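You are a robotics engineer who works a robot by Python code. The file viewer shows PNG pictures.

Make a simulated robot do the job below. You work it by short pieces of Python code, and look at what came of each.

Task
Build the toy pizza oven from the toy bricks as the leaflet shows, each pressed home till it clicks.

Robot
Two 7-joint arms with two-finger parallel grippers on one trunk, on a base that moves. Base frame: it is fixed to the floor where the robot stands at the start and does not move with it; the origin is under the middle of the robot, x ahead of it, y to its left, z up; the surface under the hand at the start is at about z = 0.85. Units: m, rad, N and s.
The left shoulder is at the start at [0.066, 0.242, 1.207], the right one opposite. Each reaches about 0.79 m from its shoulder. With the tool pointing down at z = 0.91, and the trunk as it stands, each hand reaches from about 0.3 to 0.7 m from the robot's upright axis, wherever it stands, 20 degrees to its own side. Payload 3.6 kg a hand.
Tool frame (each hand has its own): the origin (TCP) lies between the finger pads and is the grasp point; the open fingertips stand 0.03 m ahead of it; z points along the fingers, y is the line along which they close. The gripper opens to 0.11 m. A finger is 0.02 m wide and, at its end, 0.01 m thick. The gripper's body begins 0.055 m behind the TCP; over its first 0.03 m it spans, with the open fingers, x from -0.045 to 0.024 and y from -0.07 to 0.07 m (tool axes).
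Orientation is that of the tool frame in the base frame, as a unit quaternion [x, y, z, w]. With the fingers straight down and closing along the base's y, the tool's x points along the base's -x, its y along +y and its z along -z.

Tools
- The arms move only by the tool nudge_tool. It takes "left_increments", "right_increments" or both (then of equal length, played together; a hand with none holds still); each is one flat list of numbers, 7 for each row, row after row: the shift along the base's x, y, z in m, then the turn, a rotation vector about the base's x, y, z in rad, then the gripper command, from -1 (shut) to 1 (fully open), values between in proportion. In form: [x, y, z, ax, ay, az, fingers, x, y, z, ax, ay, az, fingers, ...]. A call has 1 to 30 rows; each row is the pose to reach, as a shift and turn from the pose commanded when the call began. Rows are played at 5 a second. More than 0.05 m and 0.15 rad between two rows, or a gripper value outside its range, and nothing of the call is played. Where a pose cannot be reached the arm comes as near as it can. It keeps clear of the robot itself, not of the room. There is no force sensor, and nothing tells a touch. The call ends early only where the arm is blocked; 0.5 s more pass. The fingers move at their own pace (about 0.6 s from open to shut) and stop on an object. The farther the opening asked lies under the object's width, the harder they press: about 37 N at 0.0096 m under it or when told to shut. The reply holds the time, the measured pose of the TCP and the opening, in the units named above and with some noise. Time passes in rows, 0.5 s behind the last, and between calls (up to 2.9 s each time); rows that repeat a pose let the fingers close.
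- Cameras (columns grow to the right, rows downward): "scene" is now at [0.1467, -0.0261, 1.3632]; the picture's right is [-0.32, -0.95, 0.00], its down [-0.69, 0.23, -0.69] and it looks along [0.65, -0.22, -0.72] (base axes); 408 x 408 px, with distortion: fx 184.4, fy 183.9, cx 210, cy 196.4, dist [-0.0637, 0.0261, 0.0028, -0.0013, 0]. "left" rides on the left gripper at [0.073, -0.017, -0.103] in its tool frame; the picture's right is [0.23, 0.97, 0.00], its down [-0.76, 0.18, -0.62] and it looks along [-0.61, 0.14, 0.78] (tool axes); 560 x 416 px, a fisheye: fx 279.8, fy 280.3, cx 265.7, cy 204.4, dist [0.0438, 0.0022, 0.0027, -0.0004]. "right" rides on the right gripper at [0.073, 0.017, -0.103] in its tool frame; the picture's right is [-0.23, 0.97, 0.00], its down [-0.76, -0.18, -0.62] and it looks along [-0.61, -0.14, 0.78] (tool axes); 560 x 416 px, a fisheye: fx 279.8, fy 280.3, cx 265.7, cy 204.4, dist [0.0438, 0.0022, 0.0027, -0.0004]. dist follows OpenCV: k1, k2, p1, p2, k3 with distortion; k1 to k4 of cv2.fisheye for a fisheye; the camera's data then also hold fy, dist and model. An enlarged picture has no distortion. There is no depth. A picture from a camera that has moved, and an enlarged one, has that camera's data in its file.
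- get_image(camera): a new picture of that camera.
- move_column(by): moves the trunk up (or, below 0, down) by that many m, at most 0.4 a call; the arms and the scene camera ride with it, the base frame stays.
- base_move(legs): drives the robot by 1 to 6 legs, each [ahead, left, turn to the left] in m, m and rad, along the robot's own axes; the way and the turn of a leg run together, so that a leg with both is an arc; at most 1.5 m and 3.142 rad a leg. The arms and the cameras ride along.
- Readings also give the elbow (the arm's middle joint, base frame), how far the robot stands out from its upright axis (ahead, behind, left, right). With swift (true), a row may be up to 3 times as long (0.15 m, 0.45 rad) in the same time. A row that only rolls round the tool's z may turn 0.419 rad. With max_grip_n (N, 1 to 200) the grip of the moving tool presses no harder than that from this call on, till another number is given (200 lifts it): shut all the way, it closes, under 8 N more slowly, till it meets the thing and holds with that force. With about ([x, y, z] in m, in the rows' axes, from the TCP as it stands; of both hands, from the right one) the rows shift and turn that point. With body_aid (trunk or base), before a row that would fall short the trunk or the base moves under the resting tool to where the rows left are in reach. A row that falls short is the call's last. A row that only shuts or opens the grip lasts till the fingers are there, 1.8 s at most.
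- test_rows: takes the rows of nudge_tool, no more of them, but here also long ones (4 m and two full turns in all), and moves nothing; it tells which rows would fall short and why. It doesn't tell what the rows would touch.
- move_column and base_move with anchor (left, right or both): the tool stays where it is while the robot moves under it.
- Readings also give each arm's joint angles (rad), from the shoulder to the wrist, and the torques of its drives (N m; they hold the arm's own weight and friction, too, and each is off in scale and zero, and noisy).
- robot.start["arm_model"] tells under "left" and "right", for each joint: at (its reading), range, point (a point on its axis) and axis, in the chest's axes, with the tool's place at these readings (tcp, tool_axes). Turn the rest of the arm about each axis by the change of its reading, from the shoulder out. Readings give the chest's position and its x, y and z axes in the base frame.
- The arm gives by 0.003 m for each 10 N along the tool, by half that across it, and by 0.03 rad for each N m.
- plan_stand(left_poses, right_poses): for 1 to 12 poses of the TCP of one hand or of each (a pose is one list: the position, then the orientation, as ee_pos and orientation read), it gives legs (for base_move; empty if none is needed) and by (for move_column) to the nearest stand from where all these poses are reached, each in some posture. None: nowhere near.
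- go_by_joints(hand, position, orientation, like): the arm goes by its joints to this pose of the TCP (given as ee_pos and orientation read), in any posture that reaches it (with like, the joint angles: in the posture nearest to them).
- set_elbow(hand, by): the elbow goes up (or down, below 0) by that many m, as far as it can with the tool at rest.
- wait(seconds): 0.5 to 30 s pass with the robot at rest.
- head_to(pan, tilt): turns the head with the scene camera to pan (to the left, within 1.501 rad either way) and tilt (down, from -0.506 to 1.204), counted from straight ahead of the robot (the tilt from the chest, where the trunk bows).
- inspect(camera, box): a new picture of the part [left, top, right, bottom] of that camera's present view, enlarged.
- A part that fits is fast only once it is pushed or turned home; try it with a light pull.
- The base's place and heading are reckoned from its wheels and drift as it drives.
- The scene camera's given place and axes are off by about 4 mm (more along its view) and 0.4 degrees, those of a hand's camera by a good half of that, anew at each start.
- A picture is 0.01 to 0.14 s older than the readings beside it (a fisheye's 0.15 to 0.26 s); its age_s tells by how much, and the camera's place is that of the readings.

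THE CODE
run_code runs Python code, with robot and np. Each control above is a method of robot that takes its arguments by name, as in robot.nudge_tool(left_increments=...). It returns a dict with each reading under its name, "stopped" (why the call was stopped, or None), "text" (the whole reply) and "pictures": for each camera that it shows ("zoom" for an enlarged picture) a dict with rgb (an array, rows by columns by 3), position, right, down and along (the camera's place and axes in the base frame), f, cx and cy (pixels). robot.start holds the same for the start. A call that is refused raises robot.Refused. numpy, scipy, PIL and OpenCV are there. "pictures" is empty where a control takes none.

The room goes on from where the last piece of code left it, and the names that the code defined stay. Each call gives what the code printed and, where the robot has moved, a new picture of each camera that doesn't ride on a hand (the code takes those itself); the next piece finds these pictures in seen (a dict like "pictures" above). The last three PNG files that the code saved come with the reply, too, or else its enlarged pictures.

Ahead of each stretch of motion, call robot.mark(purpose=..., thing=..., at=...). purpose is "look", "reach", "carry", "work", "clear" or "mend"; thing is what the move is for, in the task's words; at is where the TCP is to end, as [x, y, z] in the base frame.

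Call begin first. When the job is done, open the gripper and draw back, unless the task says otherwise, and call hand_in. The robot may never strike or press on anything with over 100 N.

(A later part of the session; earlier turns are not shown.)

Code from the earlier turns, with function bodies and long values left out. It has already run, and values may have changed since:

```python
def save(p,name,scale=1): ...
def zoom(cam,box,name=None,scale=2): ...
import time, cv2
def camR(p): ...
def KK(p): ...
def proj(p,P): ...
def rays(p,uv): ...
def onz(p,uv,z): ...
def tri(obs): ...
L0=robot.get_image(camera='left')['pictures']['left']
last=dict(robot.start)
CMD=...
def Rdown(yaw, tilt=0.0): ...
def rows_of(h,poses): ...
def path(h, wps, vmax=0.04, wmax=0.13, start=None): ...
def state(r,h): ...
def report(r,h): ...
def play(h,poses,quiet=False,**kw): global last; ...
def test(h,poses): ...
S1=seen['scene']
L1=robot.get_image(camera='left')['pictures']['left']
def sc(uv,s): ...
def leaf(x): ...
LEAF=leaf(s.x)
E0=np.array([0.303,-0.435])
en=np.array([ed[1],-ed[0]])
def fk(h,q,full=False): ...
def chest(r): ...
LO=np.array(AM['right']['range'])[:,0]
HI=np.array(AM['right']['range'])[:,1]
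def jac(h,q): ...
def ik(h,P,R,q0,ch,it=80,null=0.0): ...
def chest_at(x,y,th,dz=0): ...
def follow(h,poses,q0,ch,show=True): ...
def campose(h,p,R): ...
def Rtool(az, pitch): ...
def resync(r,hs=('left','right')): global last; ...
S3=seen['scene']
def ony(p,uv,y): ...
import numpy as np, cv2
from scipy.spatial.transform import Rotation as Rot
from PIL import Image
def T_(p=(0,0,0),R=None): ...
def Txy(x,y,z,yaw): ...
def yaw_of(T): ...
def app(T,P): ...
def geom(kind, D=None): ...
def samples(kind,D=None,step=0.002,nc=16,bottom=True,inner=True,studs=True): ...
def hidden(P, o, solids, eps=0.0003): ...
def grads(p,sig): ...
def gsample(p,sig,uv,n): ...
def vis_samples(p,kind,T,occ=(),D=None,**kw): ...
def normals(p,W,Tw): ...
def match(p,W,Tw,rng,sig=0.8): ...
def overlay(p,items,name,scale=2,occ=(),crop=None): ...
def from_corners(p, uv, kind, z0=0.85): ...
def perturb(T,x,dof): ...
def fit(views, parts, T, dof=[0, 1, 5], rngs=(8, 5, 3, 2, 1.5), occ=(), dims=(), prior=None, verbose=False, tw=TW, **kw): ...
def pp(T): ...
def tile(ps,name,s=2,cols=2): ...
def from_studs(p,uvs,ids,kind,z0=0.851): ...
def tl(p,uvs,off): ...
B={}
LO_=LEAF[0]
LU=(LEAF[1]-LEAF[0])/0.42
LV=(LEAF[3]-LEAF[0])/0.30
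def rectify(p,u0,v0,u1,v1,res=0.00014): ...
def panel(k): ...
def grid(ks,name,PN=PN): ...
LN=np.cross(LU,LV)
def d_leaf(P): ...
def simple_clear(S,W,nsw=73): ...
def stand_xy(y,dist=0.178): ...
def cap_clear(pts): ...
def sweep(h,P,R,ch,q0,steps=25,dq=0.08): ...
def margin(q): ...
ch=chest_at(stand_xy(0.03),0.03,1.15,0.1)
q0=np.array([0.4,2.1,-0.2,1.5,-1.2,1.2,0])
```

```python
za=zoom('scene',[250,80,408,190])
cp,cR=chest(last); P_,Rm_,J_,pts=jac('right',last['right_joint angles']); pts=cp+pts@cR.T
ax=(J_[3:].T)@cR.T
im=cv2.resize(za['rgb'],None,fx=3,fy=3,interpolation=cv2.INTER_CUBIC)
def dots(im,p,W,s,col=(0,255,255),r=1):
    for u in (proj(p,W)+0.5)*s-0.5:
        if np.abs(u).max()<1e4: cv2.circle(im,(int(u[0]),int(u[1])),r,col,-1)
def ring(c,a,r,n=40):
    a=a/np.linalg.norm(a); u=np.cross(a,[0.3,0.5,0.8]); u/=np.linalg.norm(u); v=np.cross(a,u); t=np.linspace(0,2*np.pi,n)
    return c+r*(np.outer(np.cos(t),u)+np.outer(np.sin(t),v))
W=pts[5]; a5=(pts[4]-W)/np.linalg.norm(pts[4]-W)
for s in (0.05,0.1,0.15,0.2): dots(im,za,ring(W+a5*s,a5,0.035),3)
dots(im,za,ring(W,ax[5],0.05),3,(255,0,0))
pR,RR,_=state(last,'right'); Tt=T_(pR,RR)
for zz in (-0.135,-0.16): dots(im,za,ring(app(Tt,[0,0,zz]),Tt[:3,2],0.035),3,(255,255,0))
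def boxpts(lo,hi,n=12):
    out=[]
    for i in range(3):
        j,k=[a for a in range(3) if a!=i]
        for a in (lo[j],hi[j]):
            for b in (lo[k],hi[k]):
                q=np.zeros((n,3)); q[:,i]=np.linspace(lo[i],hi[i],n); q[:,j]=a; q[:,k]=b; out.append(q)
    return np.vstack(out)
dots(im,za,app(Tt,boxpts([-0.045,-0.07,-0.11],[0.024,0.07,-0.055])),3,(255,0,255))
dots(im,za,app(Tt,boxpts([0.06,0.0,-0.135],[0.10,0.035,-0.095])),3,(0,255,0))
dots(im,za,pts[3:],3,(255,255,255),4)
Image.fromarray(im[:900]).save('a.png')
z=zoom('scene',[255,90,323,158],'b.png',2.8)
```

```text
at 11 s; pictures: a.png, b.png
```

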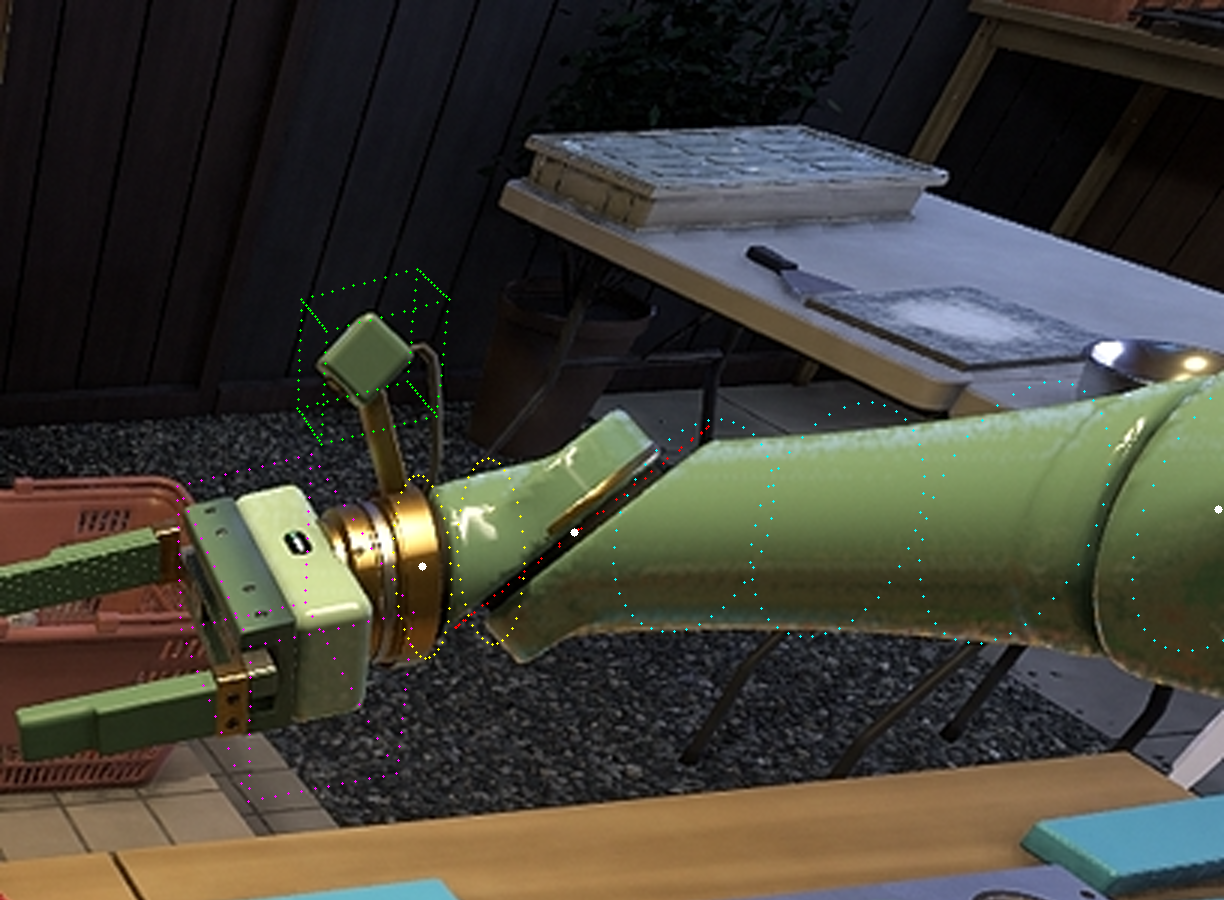

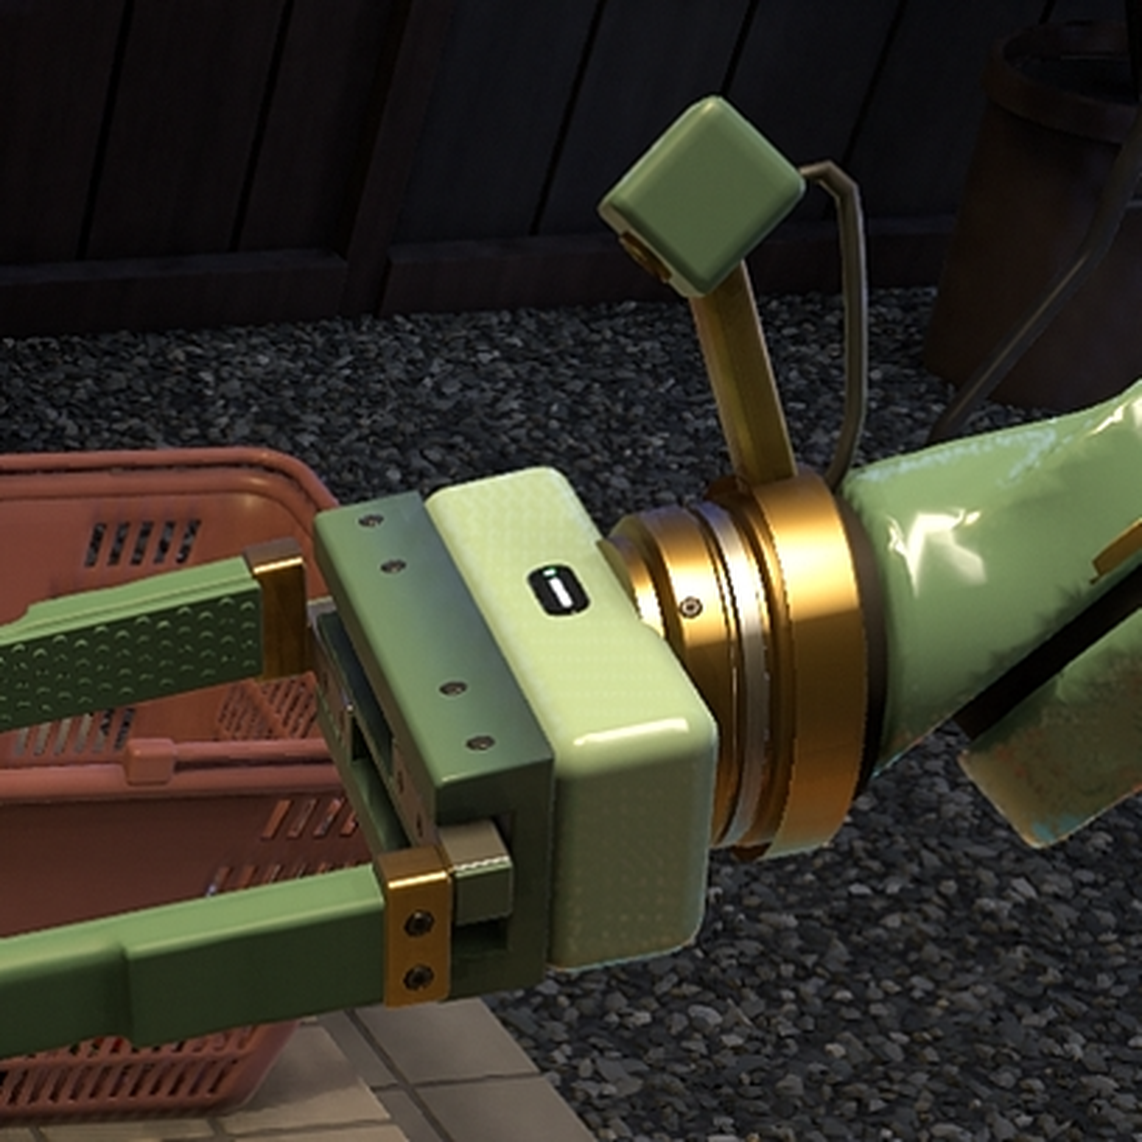

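```python
def path(h,wps,v=0.042,w=0.125,start=None,rad=0.04,ease=True):
    """smooth rows through waypoints (p,R,g); corners rounded; eased at both ends"""
    c=start or CMD[h]; K=[(np.array(c['p'],float),c['R'],c['g'])]
    for q in wps: K.append((np.array(q[0],float) if q[0] is not None else K[-1][0],q[1] if q[1] is not None else K[-1][1],q[2] if q[2] is not None else K[-1][2]))
    def lerp(a,b,s): return (a[0]+(b[0]-a[0])*s,Rot.from_rotvec((b[1]*a[1].inv()).as_rotvec()*s)*a[1],a[2]+(b[2]-a[2])*s)
    D=[K[0]]; prev=K[0]
    for i in range(1,len(K)):
        if i<len(K)-1:
            ri=wps[i-1][3] if len(wps[i-1])>3 else rad
            la=np.linalg.norm(K[i][0]-K[i-1][0])+1e-9; lb=np.linalg.norm(K[i+1][0]-K[i][0])+1e-9
            A=lerp(K[i],K[i-1],min(0.5,ri/la)); C=lerp(K[i],K[i+1],min(0.5,ri/lb))
            D+=[lerp(prev,A,s) for s in np.linspace(0,1,21)[1:]]
            D+=[lerp(lerp(A,K[i],s),lerp(K[i],C,s),s) for s in np.linspace(0,1,13)[1:]]; prev=C
        else: D+=[lerp(prev,K[i],s) for s in np.linspace(0,1,21)[1:]]
    ds=[max(np.linalg.norm(b[0]-a[0])/v,(b[1]*a[1].inv()).magnitude()/w,1e-9) for a,b in zip(D,D[1:])]
    S=np.r_[0,np.cumsum(ds)]; L=S[-1]
    n=max(1,int(np.ceil(L+(1.0 if ease and L>1 else 0)-1e-6)))
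    inc=np.ones(n)
    if ease and n>2: inc[0]=0.6; inc[-1]=0.4
    out=[]
    for s in np.cumsum(inc)/inc.sum()*L:
        k=min(np.searchsorted(S,s,side='right')-1,len(ds)-1); out.append(lerp(D[k],D[k+1],np.clip((s-S[k])/ds[k],0,1)))
    return out
def handpts(h,wd=0.11):
    sy=-1 if h=='left' else 1
    P=[boxpts([-0.045,-0.07,-0.085],[0.024,0.07,-0.055],8),boxpts([-0.045,-0.06,-0.11],[0.024,0.06,-0.085],6),boxpts([0.06,sy*0.017-0.018,-0.135],[0.10,sy*0.017+0.018,-0.095],3)]
    for s in (1,-1): P.append(boxpts([-0.01,s*wd/2,-0.055],[0.01,s*(wd/2+0.014),0.03],6))
    return np.vstack(P)
LEAFT=np.eye(4)   # drift correction of the world
def d_obst(P):
    P=app(np.linalg.inv(LEAFT),P); d=d_leaf(P)-0.003
    q=P-LO_; u=q@LU; f=np.cross([0,0,1],LU); a=q@f; z=q[...,2]
    n2=np.array([0.2,0.08]); n2/=np.linalg.norm(n2)
    dd=np.maximum.reduce([0.06-u,u-0.37,(a-0.18)*n2[0]+z*n2[1],q@LN*(1 if LN[0]<0 else -1),z-0.21])
    return np.minimum(d,dd)
def arm_clear(h,pts,P,R,g=1):
    s=np.linspace(0,1,15); S,E,W=pts[1],pts[3],pts[5]; a5=(pts[4]-W)/np.linalg.norm(pts[4]-W)
    fore=(d_obst(W+np.outer(s*0.2,a5))-(0.032+0.008*s)).min()
    c=dict(fore=fore,wrist=d_obst(W[None])[0]-0.046,elb=(d_obst(W+0.2*a5+np.outer(s,E-W-0.2*a5))-0.052).min(),up=(d_obst(S+np.outer(s,E-S))-0.055).min(),
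           neck=(d_obst(P+np.outer(-0.11-0.08*s,R.as_matrix()[:,2]))-0.036).min(),hand=d_obst(app(T_(P,R),handpts(h,0.055*(g+1)))).min())
    k=min(c,key=c.get); return c[k],k
def sim(h,poses,q0=None,ch=None,show=False):
    q=np.array(last[h+'_joint angles'] if q0 is None else q0); ch=ch or chest(last); worst=(9,''); wm=9; we=0; pp_=None
    for p,R,g in poses:
        q,e,pts=ik(h,p,R,q,ch); c=arm_clear(h,pts,np.array(p),R,g)
        if c[0]<worst[0]: worst=(round(c[0],3),c[1],np.round(p,3))
        wm=min(wm,margin(q)); we=max(we,e)
        if show: print(np.round(p,3),np.round(q,2),round(e,4),'elbow',np.round(pts[3],2),round(c[0],3),c[1])
    print(len(poses),'rows; least clearance',worst,'joint margin %.2f'%wm,'ik err %.4f'%we,'end q',q.round(2),'elbow',pts[3].round(3))
    return q
q=np.array(last['right_joint angles']); c=CMD['right']
for s in np.linspace(0,1,8):
    q,e,pts=ik('right',c['p'],c['R'],q,chest_at(0.183+0.012*min(1,3*s),-0.05+0.05*min(1,3*s),1.08*s)); print(q.round(2),round(e,4),pts[3].round(2),arm_clear('right',pts,c['p'],c['R']))
for dz in (0.05,0.1):
    chA=chest_at(0.1946,0,1.08,dz); q,e,pts=ik('right',c['p'],c['R'],q,chA); print(q.round(2),round(e,4),pts[3].round(2),arm_clear('right',pts,c['p'],c['R']))
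Pb=B['brown26'][1][:3,3]
ps=path('right',[([0.85,-0.33,1.09],Rdown(-2.25,-0.35),0.4),(Pb+[0,-0.01,0.17],Rdown(-2.295),0),(Pb+[0,0,0.038],None,None)])
qq=sim('right',ps,q,chA,True)
```

```text
[-1.15  2.23  0.7   1.08  0.01  1.36 -2.34] 0.0 [ 0.45 -0.53  1.24] (np.float64(0.09061607873453104), 'hand')
[-0.96  1.91  0.57  1.2  -0.14  1.37 -2.32] 0.0 [ 0.45 -0.52  1.24] (np.float64(0.09061607873453104), 'hand')
[-0.56  1.48  0.53  1.24 -0.66  1.47 -2.09] 0.0 [ 0.43 -0.51  1.18] (np.float64(0.09061607873453104), 'hand')
[-0.66  1.15  0.99  1.26 -1.12  1.69 -1.98] 0.0 [ 0.44 -0.48  1.12] (np.float64(0.09061607873453104), 'hand')
[-0.82  0.97  1.28  1.24 -1.26  1.84 -2.03] 0.0 [ 0.45 -0.45  1.11] (np.float64(0.09061607873453104), 'hand')
[-0.96  0.81  1.46  1.16 -1.32  1.98 -2.14] 0.0 [ 0.46 -0.42  1.12] (np.float64(0.09061607873453104), 'hand')
[-1.09  0.69  1.56  1.01 -1.34  2.13 -2.32] 0.0 [ 0.48 -0.39  1.13] (np.float64(0.09061607873453104), 'hand')
[-1.15  0.61  1.65  0.76 -1.54  2.41 -2.58] 0.0 [ 0.51 -0.36  1.14] (np.float64(0.09061607873453104), 'hand')
[-1.08  0.65  1.53  0.64 -1.58  2.43 -2.73] 0.0 [ 0.52 -0.35  1.17] (np.float64(0.09061607873453104), 'hand')
[-1.01  0.75  1.31  0.39 -1.59  2.53 -3.  ] 0.0003 [ 0.56 -0.33  1.21] (np.float64(0.09061607873453104), 'hand')
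[ 0.785 -0.386  1.081] [-1.02  0.67  1.42  0.59 -1.56  2.31 -2.73] 0.0 elbow [ 0.53 -0.34  1.21] 0.084 hand
[ 0.793 -0.378  1.082] [-1.03  0.59  1.5   0.81 -1.56  2.11 -2.46] 0.0 elbow [ 0.51 -0.35  1.21] 0.074 hand
[ 0.802 -0.371  1.083] [-1.04  0.56  1.54  0.96 -1.6   1.97 -2.26] 0.0001 elbow [ 0.5  -0.35  1.21] 0.065 hand
[ 0.81  -0.364  1.084] [-1.06  0.54  1.55  1.09 -1.65  1.87 -2.08] 0.0 elbow [ 0.49 -0.35  1.21] 0.059 hand
[ 0.819 -0.357  1.086] [-1.08  0.54  1.56  1.19 -1.71  1.79 -1.92] 0.0 elbow [ 0.49 -0.35  1.22] 0.056 hand
[ 0.827 -0.349  1.086] [-1.11  0.56  1.55  1.28 -1.78  1.73 -1.77] 0.0 elbow [ 0.49 -0.35  1.23] 0.056 hand
[ 0.836 -0.34   1.086] [-1.15  0.59  1.54  1.35 -1.86  1.69 -1.62] 0.0 elbow [ 0.5  -0.36  1.24] 0.056 hand
[ 0.846 -0.328  1.084] [-1.15  0.63  1.53  1.41 -1.99  1.71 -1.48] 0.0 elbow [ 0.51 -0.35  1.24] 0.046 hand
[ 0.856 -0.31   1.079] [-1.15  0.69  1.5   1.45 -2.11  1.74 -1.35] 0.0 elbow [ 0.53 -0.35  1.24] 0.032 hand
[ 0.869 -0.278  1.062] [-1.15  0.77  1.42  1.49 -2.19  1.74 -1.2 ] 0.0 elbow [ 0.56 -0.34  1.24] 0.016 hand
[ 0.881 -0.244  1.044] [-1.13  0.87  1.32  1.49 -2.24  1.74 -1.07] 0.0001 elbow [ 0.58 -0.33  1.25] 0.01 hand
[ 0.892 -0.213  1.022] [-1.09  0.98  1.2   1.46 -2.27  1.73 -0.97] 0.0001 elbow [ 0.61 -0.31  1.24] 0.024 hand
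[ 0.896 -0.198  0.986] [-0.99  1.03  1.03  1.4  -2.27  1.66 -0.9 ] 0.0 elbow [ 0.63 -0.29  1.23] 0.04 hand
[ 0.896 -0.195  0.945] [-0.88  1.04  0.86  1.33 -2.25  1.55 -0.87] 0.0 elbow [ 0.63 -0.28  1.22] 0.012 fore
[ 0.896 -0.192  0.905] [-0.75  1.04  0.68  1.24 -2.23  1.45 -0.86] 0.0 elbow [ 0.64 -0.27  1.2 ] -0.017 fore
[ 0.896 -0.191  0.889] [-0.68  1.04  0.61  1.19 -2.23  1.42 -0.86] 0.0 elbow [ 0.64 -0.27  1.19] -0.029 fore
16 rows; least clearance (np.float64(-0.029), 'fore', array([ 0.896, -0.191,  0.889])) joint margin 0.00 ik err 0.0001 end q [-0.68  1.04  0.61  1.19 -2.23  1.42 -0.86] elbow [ 0.64  -0.266  1.191]
at 11 s; pictures: none, as the robot has not moved
```

```python
robot.mark(purpose='look',thing='room to turn',at=list(CMD['right']['p']))
r=robot.head_to(pan=1.4,tilt=0.6); last=r
SL=robot.get_image(camera='scene')['pictures']['scene']; save(SL,'a.png',2.5)
ps=path('right',[([0.79,-0.39,1.09],Rdown(-2.295),0.3)])
q=sim('right',ps); print(test('right',ps))
for s in np.linspace(0,1,6):
    q,e,pts=ik('right',ps[-1][0],ps[-1][1],q,chest_at(0.183+0.012*min(1,3*s),-0.05+0.05*min(1,3*s),1.08*s)); print(q.round(2),round(e,4),pts[3].round(2),arm_clear('right',pts,ps[-1][0],ps[-1][1]))
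```

```text
12 rows; least clearance (np.float64(0.083), 'hand', array([ 0.79, -0.39,  1.09])) joint margin 0.00 ik err 0.0001 end q [-1.03  2.57  0.92  0.99 -1.58  1.73 -1.11] elbow [ 0.506 -0.442  1.304]
every row is in reach
[-1.04  2.57  0.94  0.98 -1.61  1.75 -1.12] 0.0 [ 0.51 -0.44  1.3 ] (np.float64(0.08286916138869306), 'hand')
[-0.79  2.11  0.79  1.3  -1.76  1.77 -1.05] 0.0 [ 0.51 -0.46  1.3 ] (np.float64(0.08286916138869306), 'hand')
[-0.24  1.61  0.55  1.47 -2.32  2.19 -1.26] 0.0 [ 0.51 -0.46  1.23] (np.float64(0.08286916138869306), 'hand')
[-0.9   1.24  1.48  1.56 -2.86  2.64 -1.67] 0.0 [ 0.53 -0.43  1.17] (np.float64(0.08286916138869306), 'hand')
[-1.15  0.94  1.77  1.55 -2.86  2.64 -1.79] 0.0008 [ 0.52 -0.4   1.17] (np.float64(0.08286916138869306), 'hand')
[-1.15  0.64  1.89  1.5  -2.86  2.55 -1.89] 0.0195 [ 0.51 -0.36  1.15] (np.float64(0.08286916138869306), 'hand')
at 13 s; pictures: scene, a.png
```

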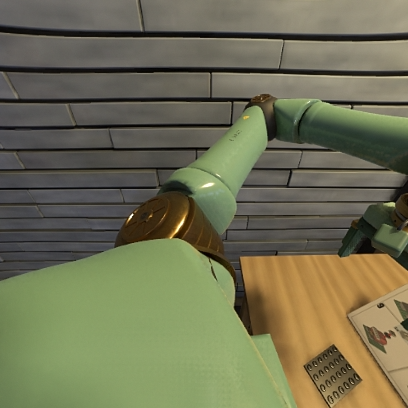

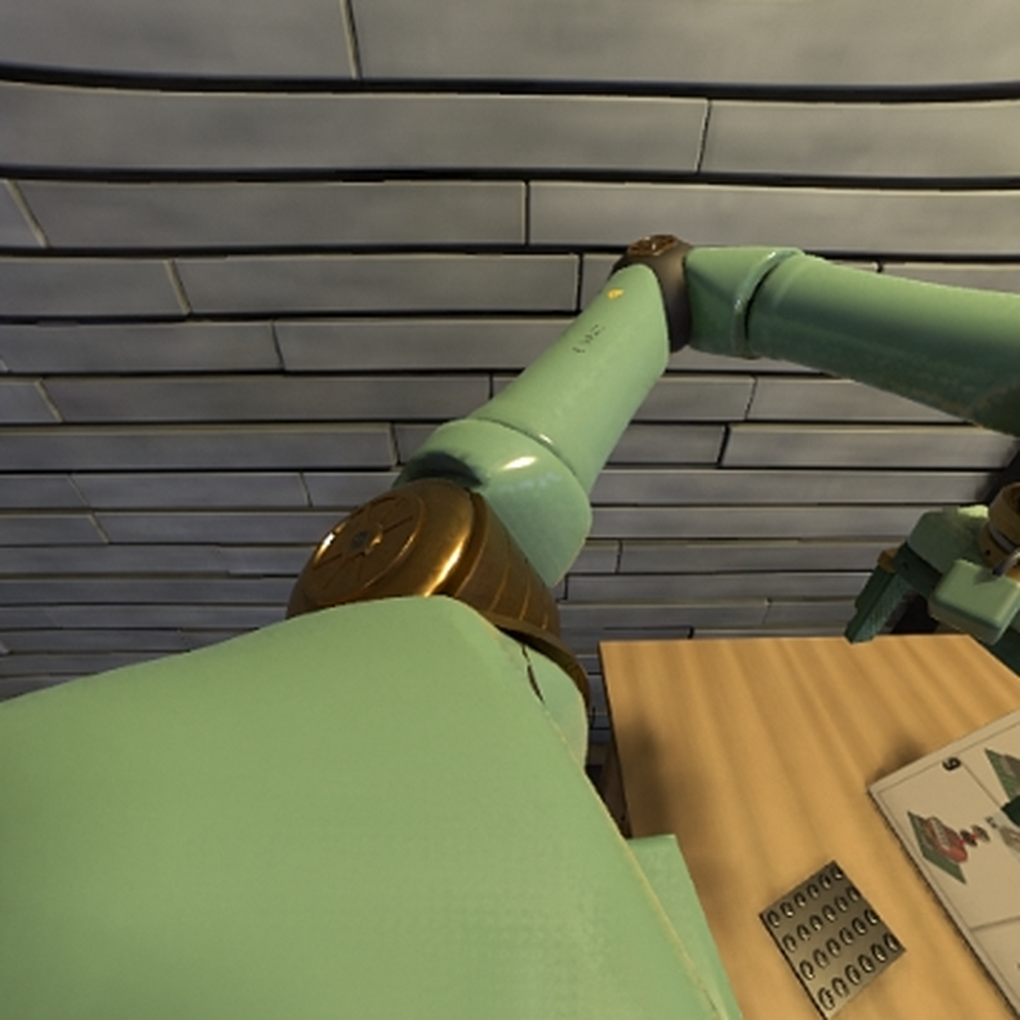

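```python
robot.mark(purpose='reach',thing='brown 2x6 brick',at=list(CMD['right']['p']))
r=robot.base_move(legs=[[0.011,0.05,0.0],[0,0,1.05]],anchor='right'); print(r['text']); resync(r)
R3=robot.get_image(camera='right')['pictures']['right']; save(R3,'a.png',2)
z=zoom('right',[0,150,150,380],'b.png',2)
```

```text
t: 17.0
left_ee_pos: [0.5538, 0.2333, 1.1225]
left_orientation: [-0.044, 0.999, 0.0, -0.001]
left_gripper_width: 0.1098
left_joint angles: [2.164, 0.887, -1.742, 2.166, -1.836, 1.909, -2.505]
left_joint torques: [9.04, -1.96, 6.07, -2.74, 0.17, -0.09, -0.05]
left_elbow: [0.4108, 0.4874, 1.3033]
right_ee_pos: [0.7802, -0.3906, 1.0789]
right_orientation: [0.657, 0.449, 0.5, -0.342]
right_gripper_width: 0.1102
right_joint angles: [-1.075, 2.026, 0.611, 1.059, -0.117, 1.508, -2.395]
right_joint torques: [11.09, 3.1, 4.89, -1.54, 0.6, 0.47, 0.04]
right_elbow: [0.4566, -0.4936, 1.2395]
trunk travel left (down, up): [-0.325, 0.438]
robot x, y, heading: [0.1907, -0.0016, 0.096]
stands out: [0.622, 0.327, 0.531, 0.664]
chest position: [0.239, 0.0039, 1.2126]
chest axes: [[0.988, 0.088, -0.1267], [-0.0887, 0.9961, 0.0001], [0.1263, 0.0111, 0.9919]]
head pan, tilt: [1.4, 0.6]
stopped in leg 2: the robot was blocked (the scanner: something stands in an arm's way); the commanded pose is now the measured one
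at 17 s; pictures: scene, a.png, b.png
```

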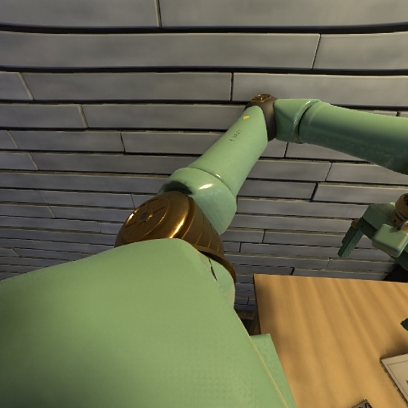

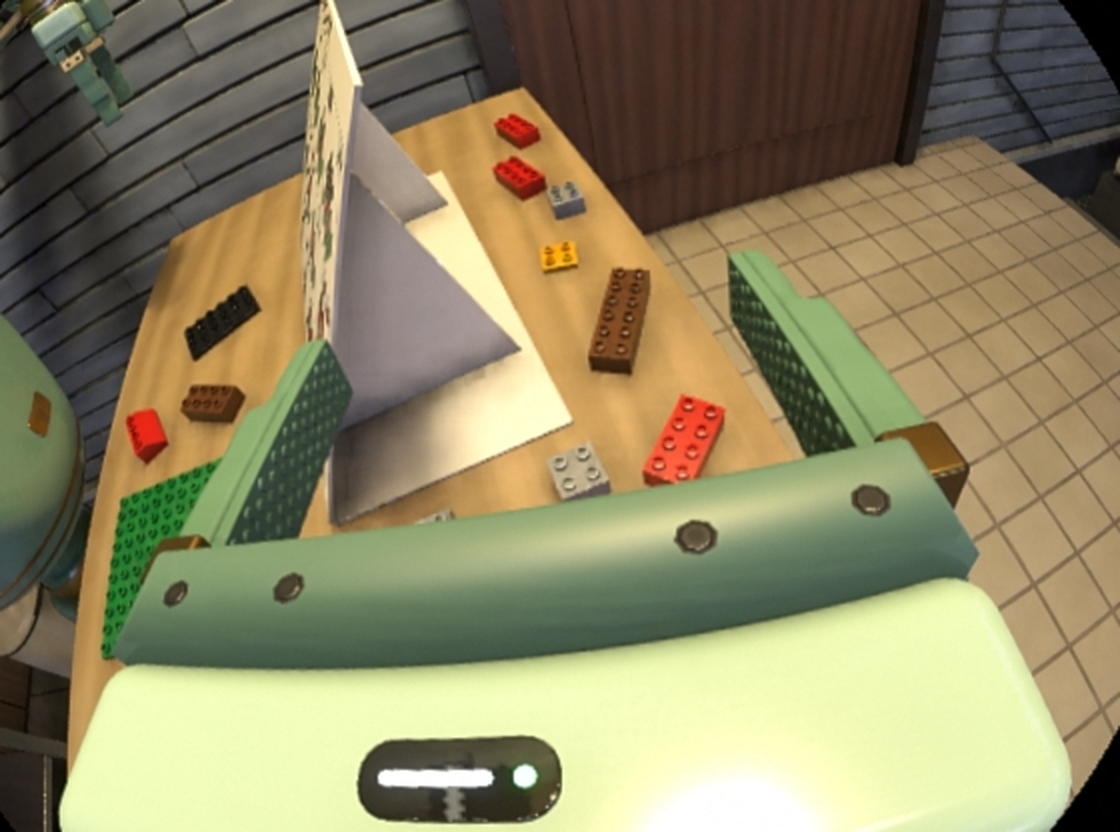

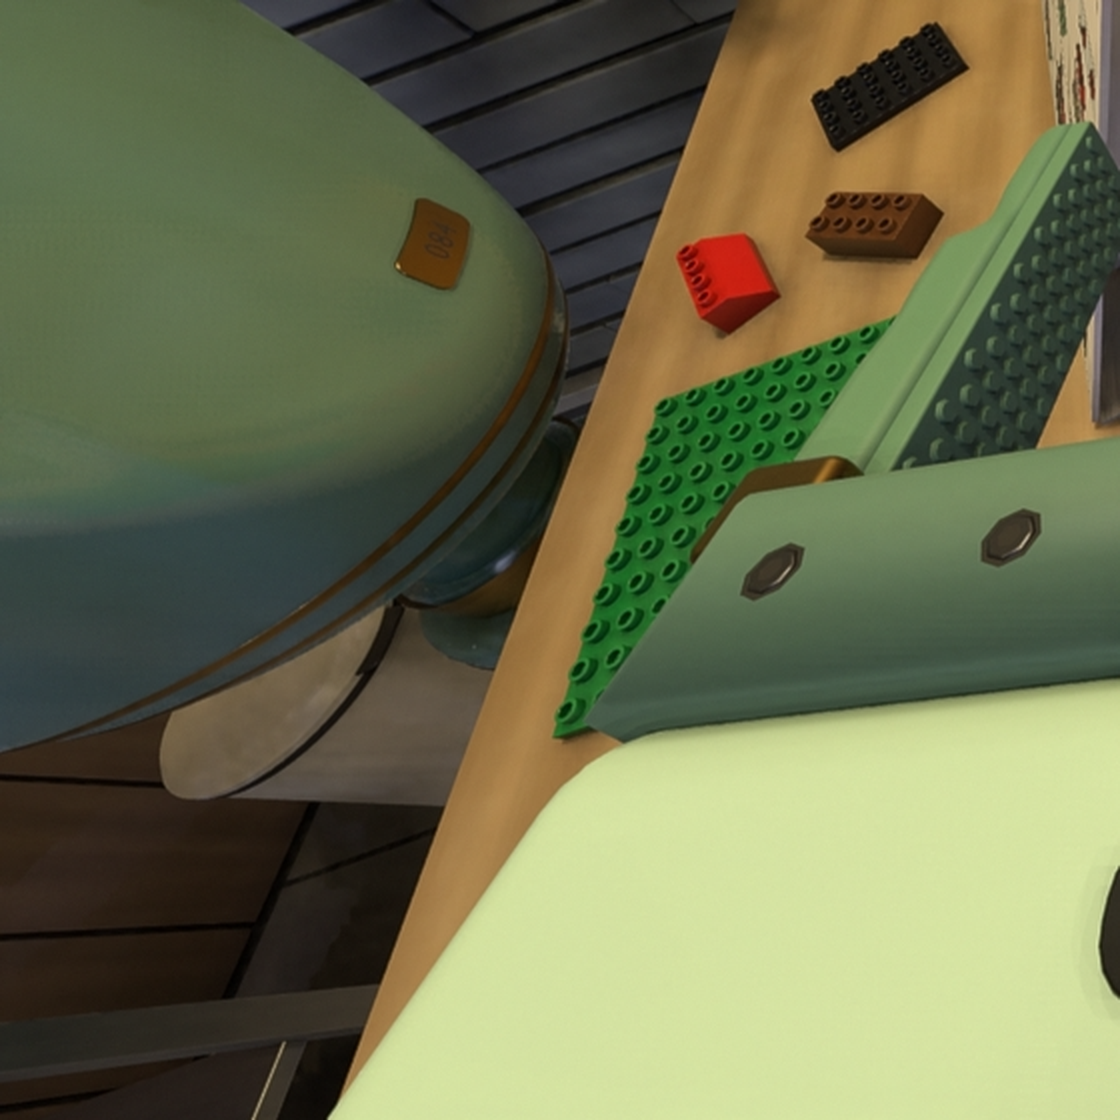

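```python
S4=seen['scene']
L2=robot.get_image(camera='left')['pictures']['left']
def sift_tri(pa,pb,s=2,maxres=0.004):
    ga=[cv2.resize(cv2.cvtColor(p['rgb'],cv2.COLOR_RGB2GRAY),None,fx=s,fy=s,interpolation=cv2.INTER_CUBIC) for p in (pa,pb)]
    sf=cv2.SIFT_create(contrastThreshold=0.02); (ka,da),(kb,db)=[sf.detectAndCompute(g,None) for g in ga]
    out=[]
    for m,n in cv2.BFMatcher().knnMatch(da,db,k=2):
        if m.distance<0.75*n.distance:
            ua,ub=sc(ka[m.queryIdx].pt,s),sc(kb[m.trainIdx].pt,s)
            if np.linalg.norm(ua-ub)<2: continue
            X,e=tri([(pa,ua),(pb,ub)])
            if e[0]<maxres: out.append(np.r_[X,e[0],ua])
    return np.array(out)
for a,b in [([357,78],[399,55]),([709,99],[800,84]),([526,181],[579,181]),([580,255],[644,266])]:
    print(tri([(SL,sc(a,2.5)),(S4,sc(b,2.5))]))
o=sift_tri(L0,L1); print(o[o[:,1]>0.4])
save(S4,'a.png',2.5); save(L2,'b.png',2)
zb=zoom('right',[0,150,150,380])
for z in (0,0.2,0.4,0.6): print(z,onz(zb,sc([[170,760],[390,610],[440,800]],2),z)[:,:2].ravel())
```

```text
(array([0.2281, 0.4289, 1.4432]), [np.float64(0.0018054914323609042), np.float64(0.0018054914323611167)])
(array([0.5372, 0.5656, 1.4571]), [np.float64(0.00025893306511540583), np.float64(0.0002589330651151342)])
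(array([0.3972, 0.7912, 1.3892]), [np.float64(8.24632092870991e-05), np.float64(8.246320928719665e-05)])
(array([0.3739, 0.4136, 1.3383]), [np.float64(0.0005571185612637912), np.float64(0.0005571185612637986)])
[[  0.3557   0.4779   0.0384   0.0002 380.5385  51.8214]
 [  0.3557   0.4779   0.0384   0.0002 380.5385  51.8214]
 [  0.1845   0.5688   0.5934   0.0002 501.7148  44.3076]
 [  0.1845   0.5688   0.5934   0.0002 501.7148  44.3076]
 [  0.4951   0.5261   0.9205   0.0008 515.1655 210.9102]
 [  0.2431   0.5631   0.7975   0.0023 548.6155  86.4562]]
0 [-1.3473  0.6464 -1.0035  0.7296 -0.8015  0.3271]
0.2 [-0.9879  0.4567 -0.7026  0.5258 -0.5349  0.1918]
0.4 [-0.6285  0.2671 -0.4016  0.322  -0.2683  0.0564]
0.6 [-0.2691  0.0775 -0.1006  0.1182 -0.0016 -0.079 ]
at 17 s; pictures: a.png, b.png
```

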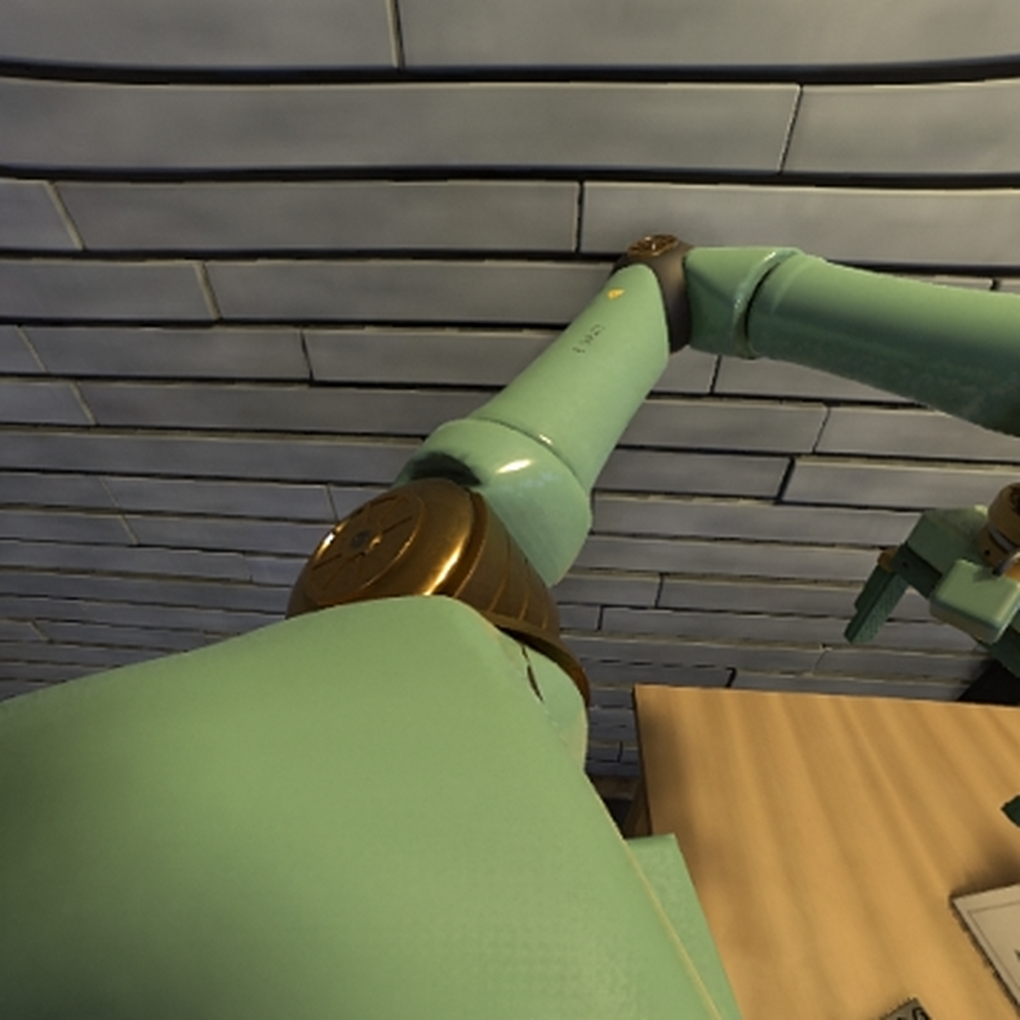

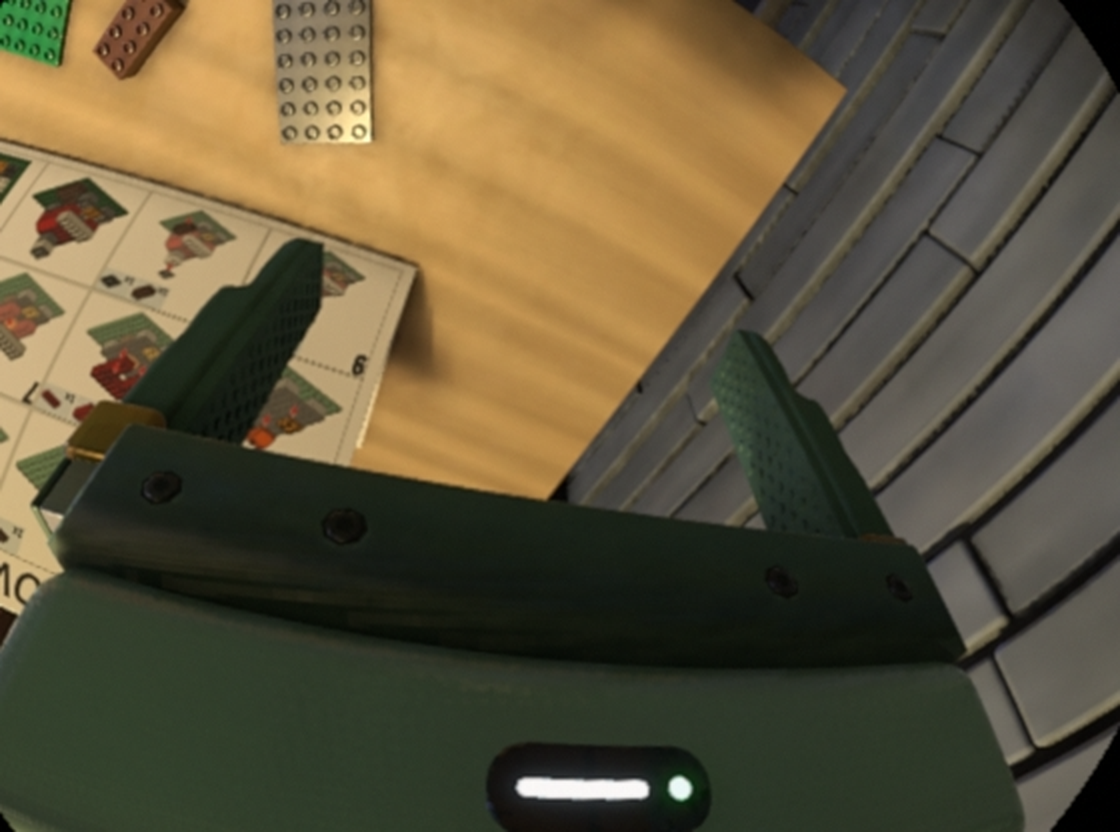

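```python
SEEDS={'left':[np.array(s) for s in ([1.6,1.0,-0.3,1.3,-1.5,0.8,0],[2.1,0.6,-1.6,1.8,-1.8,1.5,0],[1.5,1.2,-1.2,2.2,-1.8,1.5,0],[0.5,1.5,0.5,1.3,-1.5,0.8,0],[1.0,1.0,-1.0,2.2,-1.5,1.0,0])]}
print(last['left_joint angles'])
def best_post(h,P,R,ch,key=None,g=0):
    al=[]
    for s in SEEDS[h]:
        al=sweep(h,P,R,ch,s,steps=30,dq=0.1)
        if al: break
    if not al: return None
    key=key or (lambda s:min(arm_clear(h,s[1],np.array(P),R,g)[0],0.06)+0.1*min(margin(s[0]),0.25)+0.02*s[1][3][2])
    return max(al,key=key)
t0=time.time()
for n,yw in dict(brown26=0.847,yellow=1.2,g5=1.35,redA=3.24,redB=3.21).items():
    P=B[n][1][:3,3]+[0,0,0.033 if n=='yellow' else 0.038]; R=Rdown(yw)
    for th in (-1.05,-1.3):
      for y in {'brown26':(-0.08,-0.03),'yellow':(-0.05,0.02),'g5':(0.0,0.08),'redA':(0.05,0.12),'redB':(0.08,0.13)}[n]:
        ch=chest_at(stand_xy(y),y,th,0.1); b=best_post('left',P,R,ch)
        if b is None: print(n,th,y,'none'); continue
        c=arm_clear('left',b[1],P,R,0); print(n,th,y,round(c[0],3),c[1],b[0].round(2),b[1][3].round(2))
print(time.time()-t0)
```

```text
[2.164, 0.887, -1.742, 2.166, -1.836, 1.909, -2.505]
brown26 -1.05 -0.08 0.024 fore [ 1.54  1.04 -2.27  1.   -1.37  0.98 -1.69] [ 0.73 -0.04  1.26]
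brown26 -1.05 -0.03 0.023 fore [ 1.53  0.9  -2.28  0.9  -1.33  1.02 -1.67] [ 0.73 -0.03  1.25]
brown26 -1.3 -0.08 0.028 fore [ 1.2   1.47 -1.89  1.19 -1.5   0.94 -1.65] [ 0.74 -0.04  1.27]
brown26 -1.3 -0.03 0.033 fore [ 1.54  1.34 -2.28  1.14 -1.41  0.92 -1.59] [ 0.75 -0.03  1.27]
yellow -1.05 -0.05 0.016 fore [ 1.58  1.24 -2.32  1.19 -1.45  0.9  -1.31] [0.74 0.06 1.27]
yellow -1.05 0.02 0.019 fore [ 1.57  1.08 -2.29  1.14 -1.45  0.93 -1.21] [0.75 0.08 1.27]
yellow -1.3 -0.05 0.006 fore [-0.89  1.37  0.34  1.3  -1.75  1.02 -1.36] [0.72 0.06 1.26]
yellow -1.3 0.02 0.021 hand [ 0.99  1.51 -1.68  1.3  -1.58  0.91 -1.19] [0.76 0.07 1.27]
g5 -1.05 0.0 0.034 fore [ 1.52  1.2  -2.3   0.98 -1.28  0.96 -1.4 ] [0.75 0.09 1.26]
g5 -1.05 0.08 0.037 fore [ 1.54  1.03 -2.32  0.93 -1.28  0.98 -1.28] [0.76 0.12 1.26]
g5 -1.3 0.0 0.041 fore [ 0.11  1.56 -0.96  1.09 -1.21  0.86 -1.46] [0.75 0.07 1.28]
g5 -1.3 0.08 0.041 fore [ 1.17  1.46 -1.88  1.11 -1.43  0.95 -1.24] [0.77 0.12 1.27]
redA -1.05 0.05 0.024 fore [ 1.58  1.34 -2.3   1.2  -1.45  0.91  0.63] [0.75 0.19 1.28]
redA -1.05 0.12 0.028 fore [ 1.58  1.2  -2.28  1.18 -1.49  0.94  0.77] [0.77 0.21 1.27]
redA -1.3 0.05 0.043 fore [-0.89  1.86 -0.52  1.27 -0.16  0.53 -0.03] [0.77 0.06 1.33]
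redA -1.3 0.12 0.044 fore [-0.89  1.84 -0.25  1.31 -0.76  0.56  0.52] [0.78 0.13 1.32]
redB -1.05 0.08 0.043 fore [ 1.44  1.35 -2.29  0.92 -1.14  0.94  0.18] [0.75 0.22 1.27]
redB -1.05 0.13 0.054 fore [ 1.5   1.3  -2.29  0.99 -1.25  0.94  0.34] [0.76 0.26 1.27]
redB -1.3 0.08 0.05 fore [-0.91  1.63 -0.42  0.94 -0.39  0.78 -0.21] [0.76 0.15 1.29]
redB -1.3 0.13 0.057 fore [-0.88  1.69 -0.38  1.05 -0.5   0.71 -0.01] [0.78 0.18 1.3 ]
5.3826003074646
at 17 s; pictures: none, as the robot has not moved
```

```python
st=dict(p=np.array(robot.start['left_ee_pos']),R=Rdown(0),g=1)
q=sim('left',path('left',[([0.38,0.2,1.123],Rdown(0),1)],start=st),robot.start['left_joint angles'],chest(robot.start)); print('actual [2.169, 0.888, -1.74, 2.168, -1.833, 1.915, -2.505]')
st=dict(p=np.array([0.4656,-0.4299,1.0953]),R=Rdown(0),g=1)
q=sim('right',path('right',[([0.6,-0.43,1.09],Rdown(-1.2,0),1),([0.76,-0.41,1.06],Rtool(1.15,0.65),1)],start=st,rad=0.001),[0.454, 2.178, -0.316, 2.412, -1.525, 1.422, -2.99],chest_at(0.1828,-0.05,0)); print('actual [-1.011, 2.124, 0.745, 1.262, -0.501, 1.129, -1.862]')
def all_posts(h,P,R,ch,n=10):
    out=[]; g=np.random.default_rng(1)
    for k in range(n):
        s=np.array([g.uniform(-0.9,2.5),g.uniform(0.5,2.2),g.uniform(-2,1),g.uniform(1,2),g.uniform(-2,0),g.uniform(0.5,1.8),g.uniform(-2,2)])
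        q,e,pts=ik(h,P,R,s,ch,it=60)
        if e>1e-3 or q[5]<0: continue
        if any(np.abs(q-o[0]).max()<0.25 for o in out): continue
        out+=sweep(h,P,R,ch,q,steps=35,dq=0.12)
    return out
t0=time.time()
for n,yw,ys in [('brown26',0.847,(-0.08,-0.02)),('yellow',1.2,(-0.02,0.06))]:
    P=B[n][1][:3,3]+[0,0,0.033 if n=='yellow' else 0.038]; R=Rdown(yw)
    for th in (-1.3,-1.55,-1.8):
      for y in ys:
       for dz in (0.05,0.1,0.15):
        ch=chest_at(stand_xy(y),y,th,dz); al=[a for a in all_posts('left',P,R,ch) if margin(a[0])>0.2]
        if not al: print(n,th,y,dz,'none'); continue
        b=max(al,key=lambda s:arm_clear('left',s[1],P,R,-0.3)[0]+0.01*s[1][3][2]); c=arm_clear('left',b[1],P,R,-0.3); print(n,th,y,dz,round(c[0],3),c[1],b[0].round(2),b[1][3].round(2))
print(time.time()-t0)
```

```text
7 rows; least clearance (np.float64(0.324), 'hand', array([0.408, 0.006, 1.145])) joint margin 0.35 ik err 0.0000 end q [ 2.16  0.89 -1.73  2.17 -1.84  1.92 -2.5 ] elbow [0.265 0.465 1.301]
actual [2.169, 0.888, -1.74, 2.168, -1.833, 1.915, -2.505]
21 rows; least clearance (np.float64(0.11), 'hand', array([ 0.76, -0.41,  1.06])) joint margin 0.09 ik err 0.0000 end q [-1.03  2.13  0.77  1.25 -0.52  1.13 -1.86] elbow [ 0.422 -0.546  1.261]
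actual [-1.011, 2.124, 0.745, 1.262, -0.501, 1.129, -1.862]
brown26 -1.3 -0.08 0.05 0.04 fore [-0.85  2.06 -0.38  1.31 -0.46  0.63 -2.02] [ 0.74 -0.13  1.31]
brown26 -1.3 -0.08 0.1 0.032 fore [ 1.6   1.44 -2.36  1.19 -1.38  0.88 -1.66] [ 0.74 -0.05  1.28]
brown26 -1.3 -0.08 0.15 0.037 fore [ 1.34  1.28 -2.34  1.01 -1.03  0.73 -1.8 ] [ 0.74 -0.09  1.3 ]
brown26 -1.3 -0.02 0.05 0.039 fore [-0.95  2.05 -0.1   1.26 -0.78  0.73 -1.74] [ 0.75 -0.08  1.3 ]
brown26 -1.3 -0.02 0.1 0.034 fore [ 1.59  1.3  -2.35  1.13 -1.36  0.91 -1.58] [ 0.75 -0.03  1.28]
brown26 -1.3 -0.02 0.15 0.036 fore [ 1.36  1.16 -2.32  0.94 -1.09  0.79 -1.7 ] [ 0.74 -0.07  1.29]
brown26 -1.55 -0.08 0.05 0.04 fore [-0.31  1.88 -1.12  1.34 -0.14  0.6  -2.35] [ 0.73 -0.17  1.32]
brown26 -1.55 -0.08 0.1 0.042 hand [-0.65  1.75 -0.79  1.21 -0.15  0.57 -2.33] [ 0.74 -0.17  1.32]
brown26 -1.55 -0.08 0.15 0.041 fore [ 1.06  1.51 -2.36  1.03 -0.44  0.6  -2.17] [ 0.73 -0.15  1.32]
brown26 -1.55 -0.02 0.05 0.041 fore [ 2.75  1.26  2.27  1.33 -0.45  0.62 -2.01] [ 0.74 -0.13  1.31]
brown26 -1.55 -0.02 0.1 0.042 hand [-0.91  1.83 -0.46  1.21 -0.27  0.58 -2.12] [ 0.74 -0.14  1.32]
brown26 -1.55 -0.02 0.15 0.041 fore [ 1.2   1.45 -2.36  1.03 -0.72  0.64 -1.9 ] [ 0.74 -0.11  1.31]
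brown26 -1.8 -0.08 0.05 0.034 fore [ 0.82  1.88 -2.36  1.22 -0.05  0.69 -2.57] [ 0.71 -0.2   1.3 ]
brown26 -1.8 -0.08 0.1 0.0 fore [ 1.95  2.3  -2.36  1.08 -1.74  1.13 -1.99] [ 0.68 -0.08  1.24]
brown26 -1.8 -0.08 0.15 0.033 fore [-0.92  1.38 -0.68  0.89  0.11  0.71 -2.64] [ 0.71 -0.21  1.3 ]
brown26 -1.8 -0.02 0.05 0.036 fore [ 0.59  1.86 -2.03  1.26 -0.2   0.65 -2.33] [ 0.72 -0.17  1.31]
brown26 -1.8 -0.02 0.1 0.038 fore [ 0.86  1.71 -2.35  1.13 -0.07  0.63 -2.4 ] [ 0.72 -0.18  1.31]
brown26 -1.8 -0.02 0.15 0.036 fore [-0.93  1.43 -0.51  0.94 -0.17  0.65 -2.35] [ 0.72 -0.17  1.31]
yellow -1.3 -0.02 0.05 0.024 hand [-0.79  2.08 -0.58  1.43 -0.15  0.51 -1.91] [ 0.74 -0.06  1.32]
yellow -1.3 -0.02 0.1 0.024 hand [-0.94  1.82 -0.18  1.3  -0.83  0.57 -1.47] [ 0.75 -0.01  1.32]
yellow -1.3 -0.02 0.15 0.024 hand [ 1.3   1.4  -2.31  1.14 -1.09  0.64 -1.4 ] [0.75 0.01 1.31]
yellow -1.3 0.06 0.05 0.024 hand [-0.94  2.21 -0.38  1.4  -0.2   0.54 -1.71] [ 0.75 -0.03  1.32]
yellow -1.3 0.06 0.1 0.024 hand [ 1.59  1.4  -2.33  1.27 -1.49  0.87 -1.13] [0.77 0.08 1.28]
yellow -1.3 0.06 0.15 0.024 hand [ 1.37  1.25 -2.31  1.1  -1.2   0.71 -1.23] [0.76 0.04 1.3 ]
yellow -1.55 -0.02 0.05 0.024 hand [ 0.04  1.87 -1.47  1.42 -0.16  0.52 -2.04] [ 0.74 -0.08  1.32]
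yellow -1.55 -0.02 0.1 0.024 hand [-0.06  1.72 -1.37  1.29 -0.15  0.49 -2.04] [ 0.75 -0.08  1.32]
yellow -1.55 -0.02 0.15 0.024 hand [ 0.9   1.55 -2.31  1.13 -0.2   0.5  -2.  ] [ 0.75 -0.08  1.32]
yellow -1.55 0.06 0.05 0.024 hand [ 2.66  1.19  2.2   1.45 -0.09  0.5  -1.9 ] [ 0.75 -0.06  1.32]
yellow -1.55 0.06 0.1 0.024 hand [-0.82  1.84 -0.62  1.32 -0.08  0.47 -1.9 ] [ 0.75 -0.06  1.33]
yellow -1.55 0.06 0.15 0.024 hand [ 1.15  1.52 -2.32  1.16 -0.77  0.54 -1.48] [ 0.76 -0.01  1.32]
yellow -1.8 -0.02 0.05 0.023 fore [ 0.4   1.76 -2.33  1.28  0.62  0.78 -2.76] [ 0.72 -0.18  1.29]
yellow -1.8 -0.02 0.1 -0.036 fore [-0.8   0.52  1.24  1.14 -2.59  1.64 -1.97] [0.63 0.02 1.14]
yellow -1.8 -0.02 0.15 0.024 hand [ 2.19  1.78  2.36  0.95  0.39  0.69 -2.53] [ 0.72 -0.14  1.3 ]
yellow -1.8 0.06 0.05 0.024 hand [ 0.63  1.89 -2.11  1.37 -0.1   0.56 -2.05] [ 0.73 -0.08  1.32]
yellow -1.8 0.06 0.1 0.024 hand [ 0.79  1.73 -2.36  1.24  0.11  0.55 -2.19] [ 0.74 -0.09  1.32]
yellow -1.8 0.06 0.15 0.024 hand [-0.9   1.49 -0.71  1.06  0.22  0.57 -2.25] [ 0.73 -0.1   1.31]
19.28939723968506
at 17 s; pictures: none, as the robot has not moved
```

```python
z=zoom('right',[0,270,100,416],'a.png',2)
ps=path('right',[([0.62,-0.40,1.10],Rdown(-1.2),1),([0.53,-0.32,1.10],Rdown(-1.0),1)])
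q=sim('right',ps,show=True); print(test('right',ps))
```

```text
[ 0.773 -0.391  1.08 ] [-1.03  2.02  0.58  1.08 -0.18  1.5  -2.39] 0.0 elbow [ 0.45 -0.49  1.25] 0.095 hand
[ 0.76  -0.392  1.082] [-0.92  2.    0.53  1.14 -0.31  1.47 -2.35] 0.0 elbow [ 0.44 -0.5   1.26] 0.103 hand
[ 0.747 -0.393  1.083] [-0.81  1.99  0.47  1.2  -0.43  1.45 -2.32] 0.0 elbow [ 0.43 -0.5   1.27] 0.112 hand
[ 0.734 -0.393  1.085] [-0.7   1.99  0.4   1.27 -0.55  1.44 -2.28] 0.0 elbow [ 0.42 -0.5   1.28] 0.121 hand
[ 0.721 -0.394  1.087] [-0.6   1.99  0.34  1.33 -0.67  1.42 -2.24] 0.0 elbow [ 0.41 -0.51  1.29] 0.122 hand
[ 0.708 -0.395  1.088] [-0.49  2.    0.27  1.41 -0.78  1.41 -2.2 ] 0.0 elbow [ 0.41 -0.51  1.3 ] 0.12 hand
[ 0.696 -0.396  1.09 ] [-0.4   2.01  0.21  1.48 -0.88  1.4  -2.17] 0.0 elbow [ 0.4  -0.5   1.32] 0.119 hand
[ 0.683 -0.396  1.092] [-0.31  2.04  0.14  1.55 -0.97  1.39 -2.13] 0.0 elbow [ 0.39 -0.5   1.33] 0.117 hand
[ 0.67  -0.397  1.093] [-0.23  2.08  0.08  1.63 -1.05  1.38 -2.1 ] 0.0 elbow [ 0.38 -0.5   1.34] 0.118 hand
[ 0.657 -0.398  1.095] [-0.17  2.12  0.02  1.71 -1.12  1.36 -2.07] 0.0 elbow [ 0.38 -0.49  1.36] 0.12 hand
[ 0.643 -0.397  1.097] [-0.11  2.17 -0.03  1.8  -1.19  1.34 -2.04] 0.0 elbow [ 0.37 -0.49  1.37] 0.122 hand
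[ 0.626 -0.394  1.098] [-0.05  2.23 -0.07  1.9  -1.26  1.31 -1.99] 0.0 elbow [ 0.36 -0.48  1.39] 0.124 hand
[ 0.602 -0.382  1.1  ] [ 0.02  2.28 -0.11  2.04 -1.32  1.28 -1.93] 0.0 elbow [ 0.35 -0.47  1.41] 0.126 hand
[ 0.571 -0.357  1.1  ] [ 0.1   2.3  -0.12  2.2  -1.34  1.25 -1.87] 0.0 elbow [ 0.33 -0.47  1.42] 0.127 hand
[ 0.542 -0.331  1.1  ] [ 0.17  2.32 -0.12  2.33 -1.35  1.23 -1.82] 0.0 elbow [ 0.32 -0.46  1.42] 0.121 hand
[ 0.53 -0.32  1.1 ] [ 0.19  2.32 -0.11  2.39 -1.35  1.22 -1.79] 0.0 elbow [ 0.32 -0.46  1.42] 0.133 hand
16 rows; least clearance (np.float64(0.095), 'hand', array([ 0.773, -0.391,  1.08 ])) joint margin 0.12 ik err 0.0000 end q [ 0.19  2.32 -0.11  2.39 -1.35  1.22 -1.79] elbow [ 0.316 -0.463  1.423]
every row is in reach
at 17 s; pictures: scene, a.png
```

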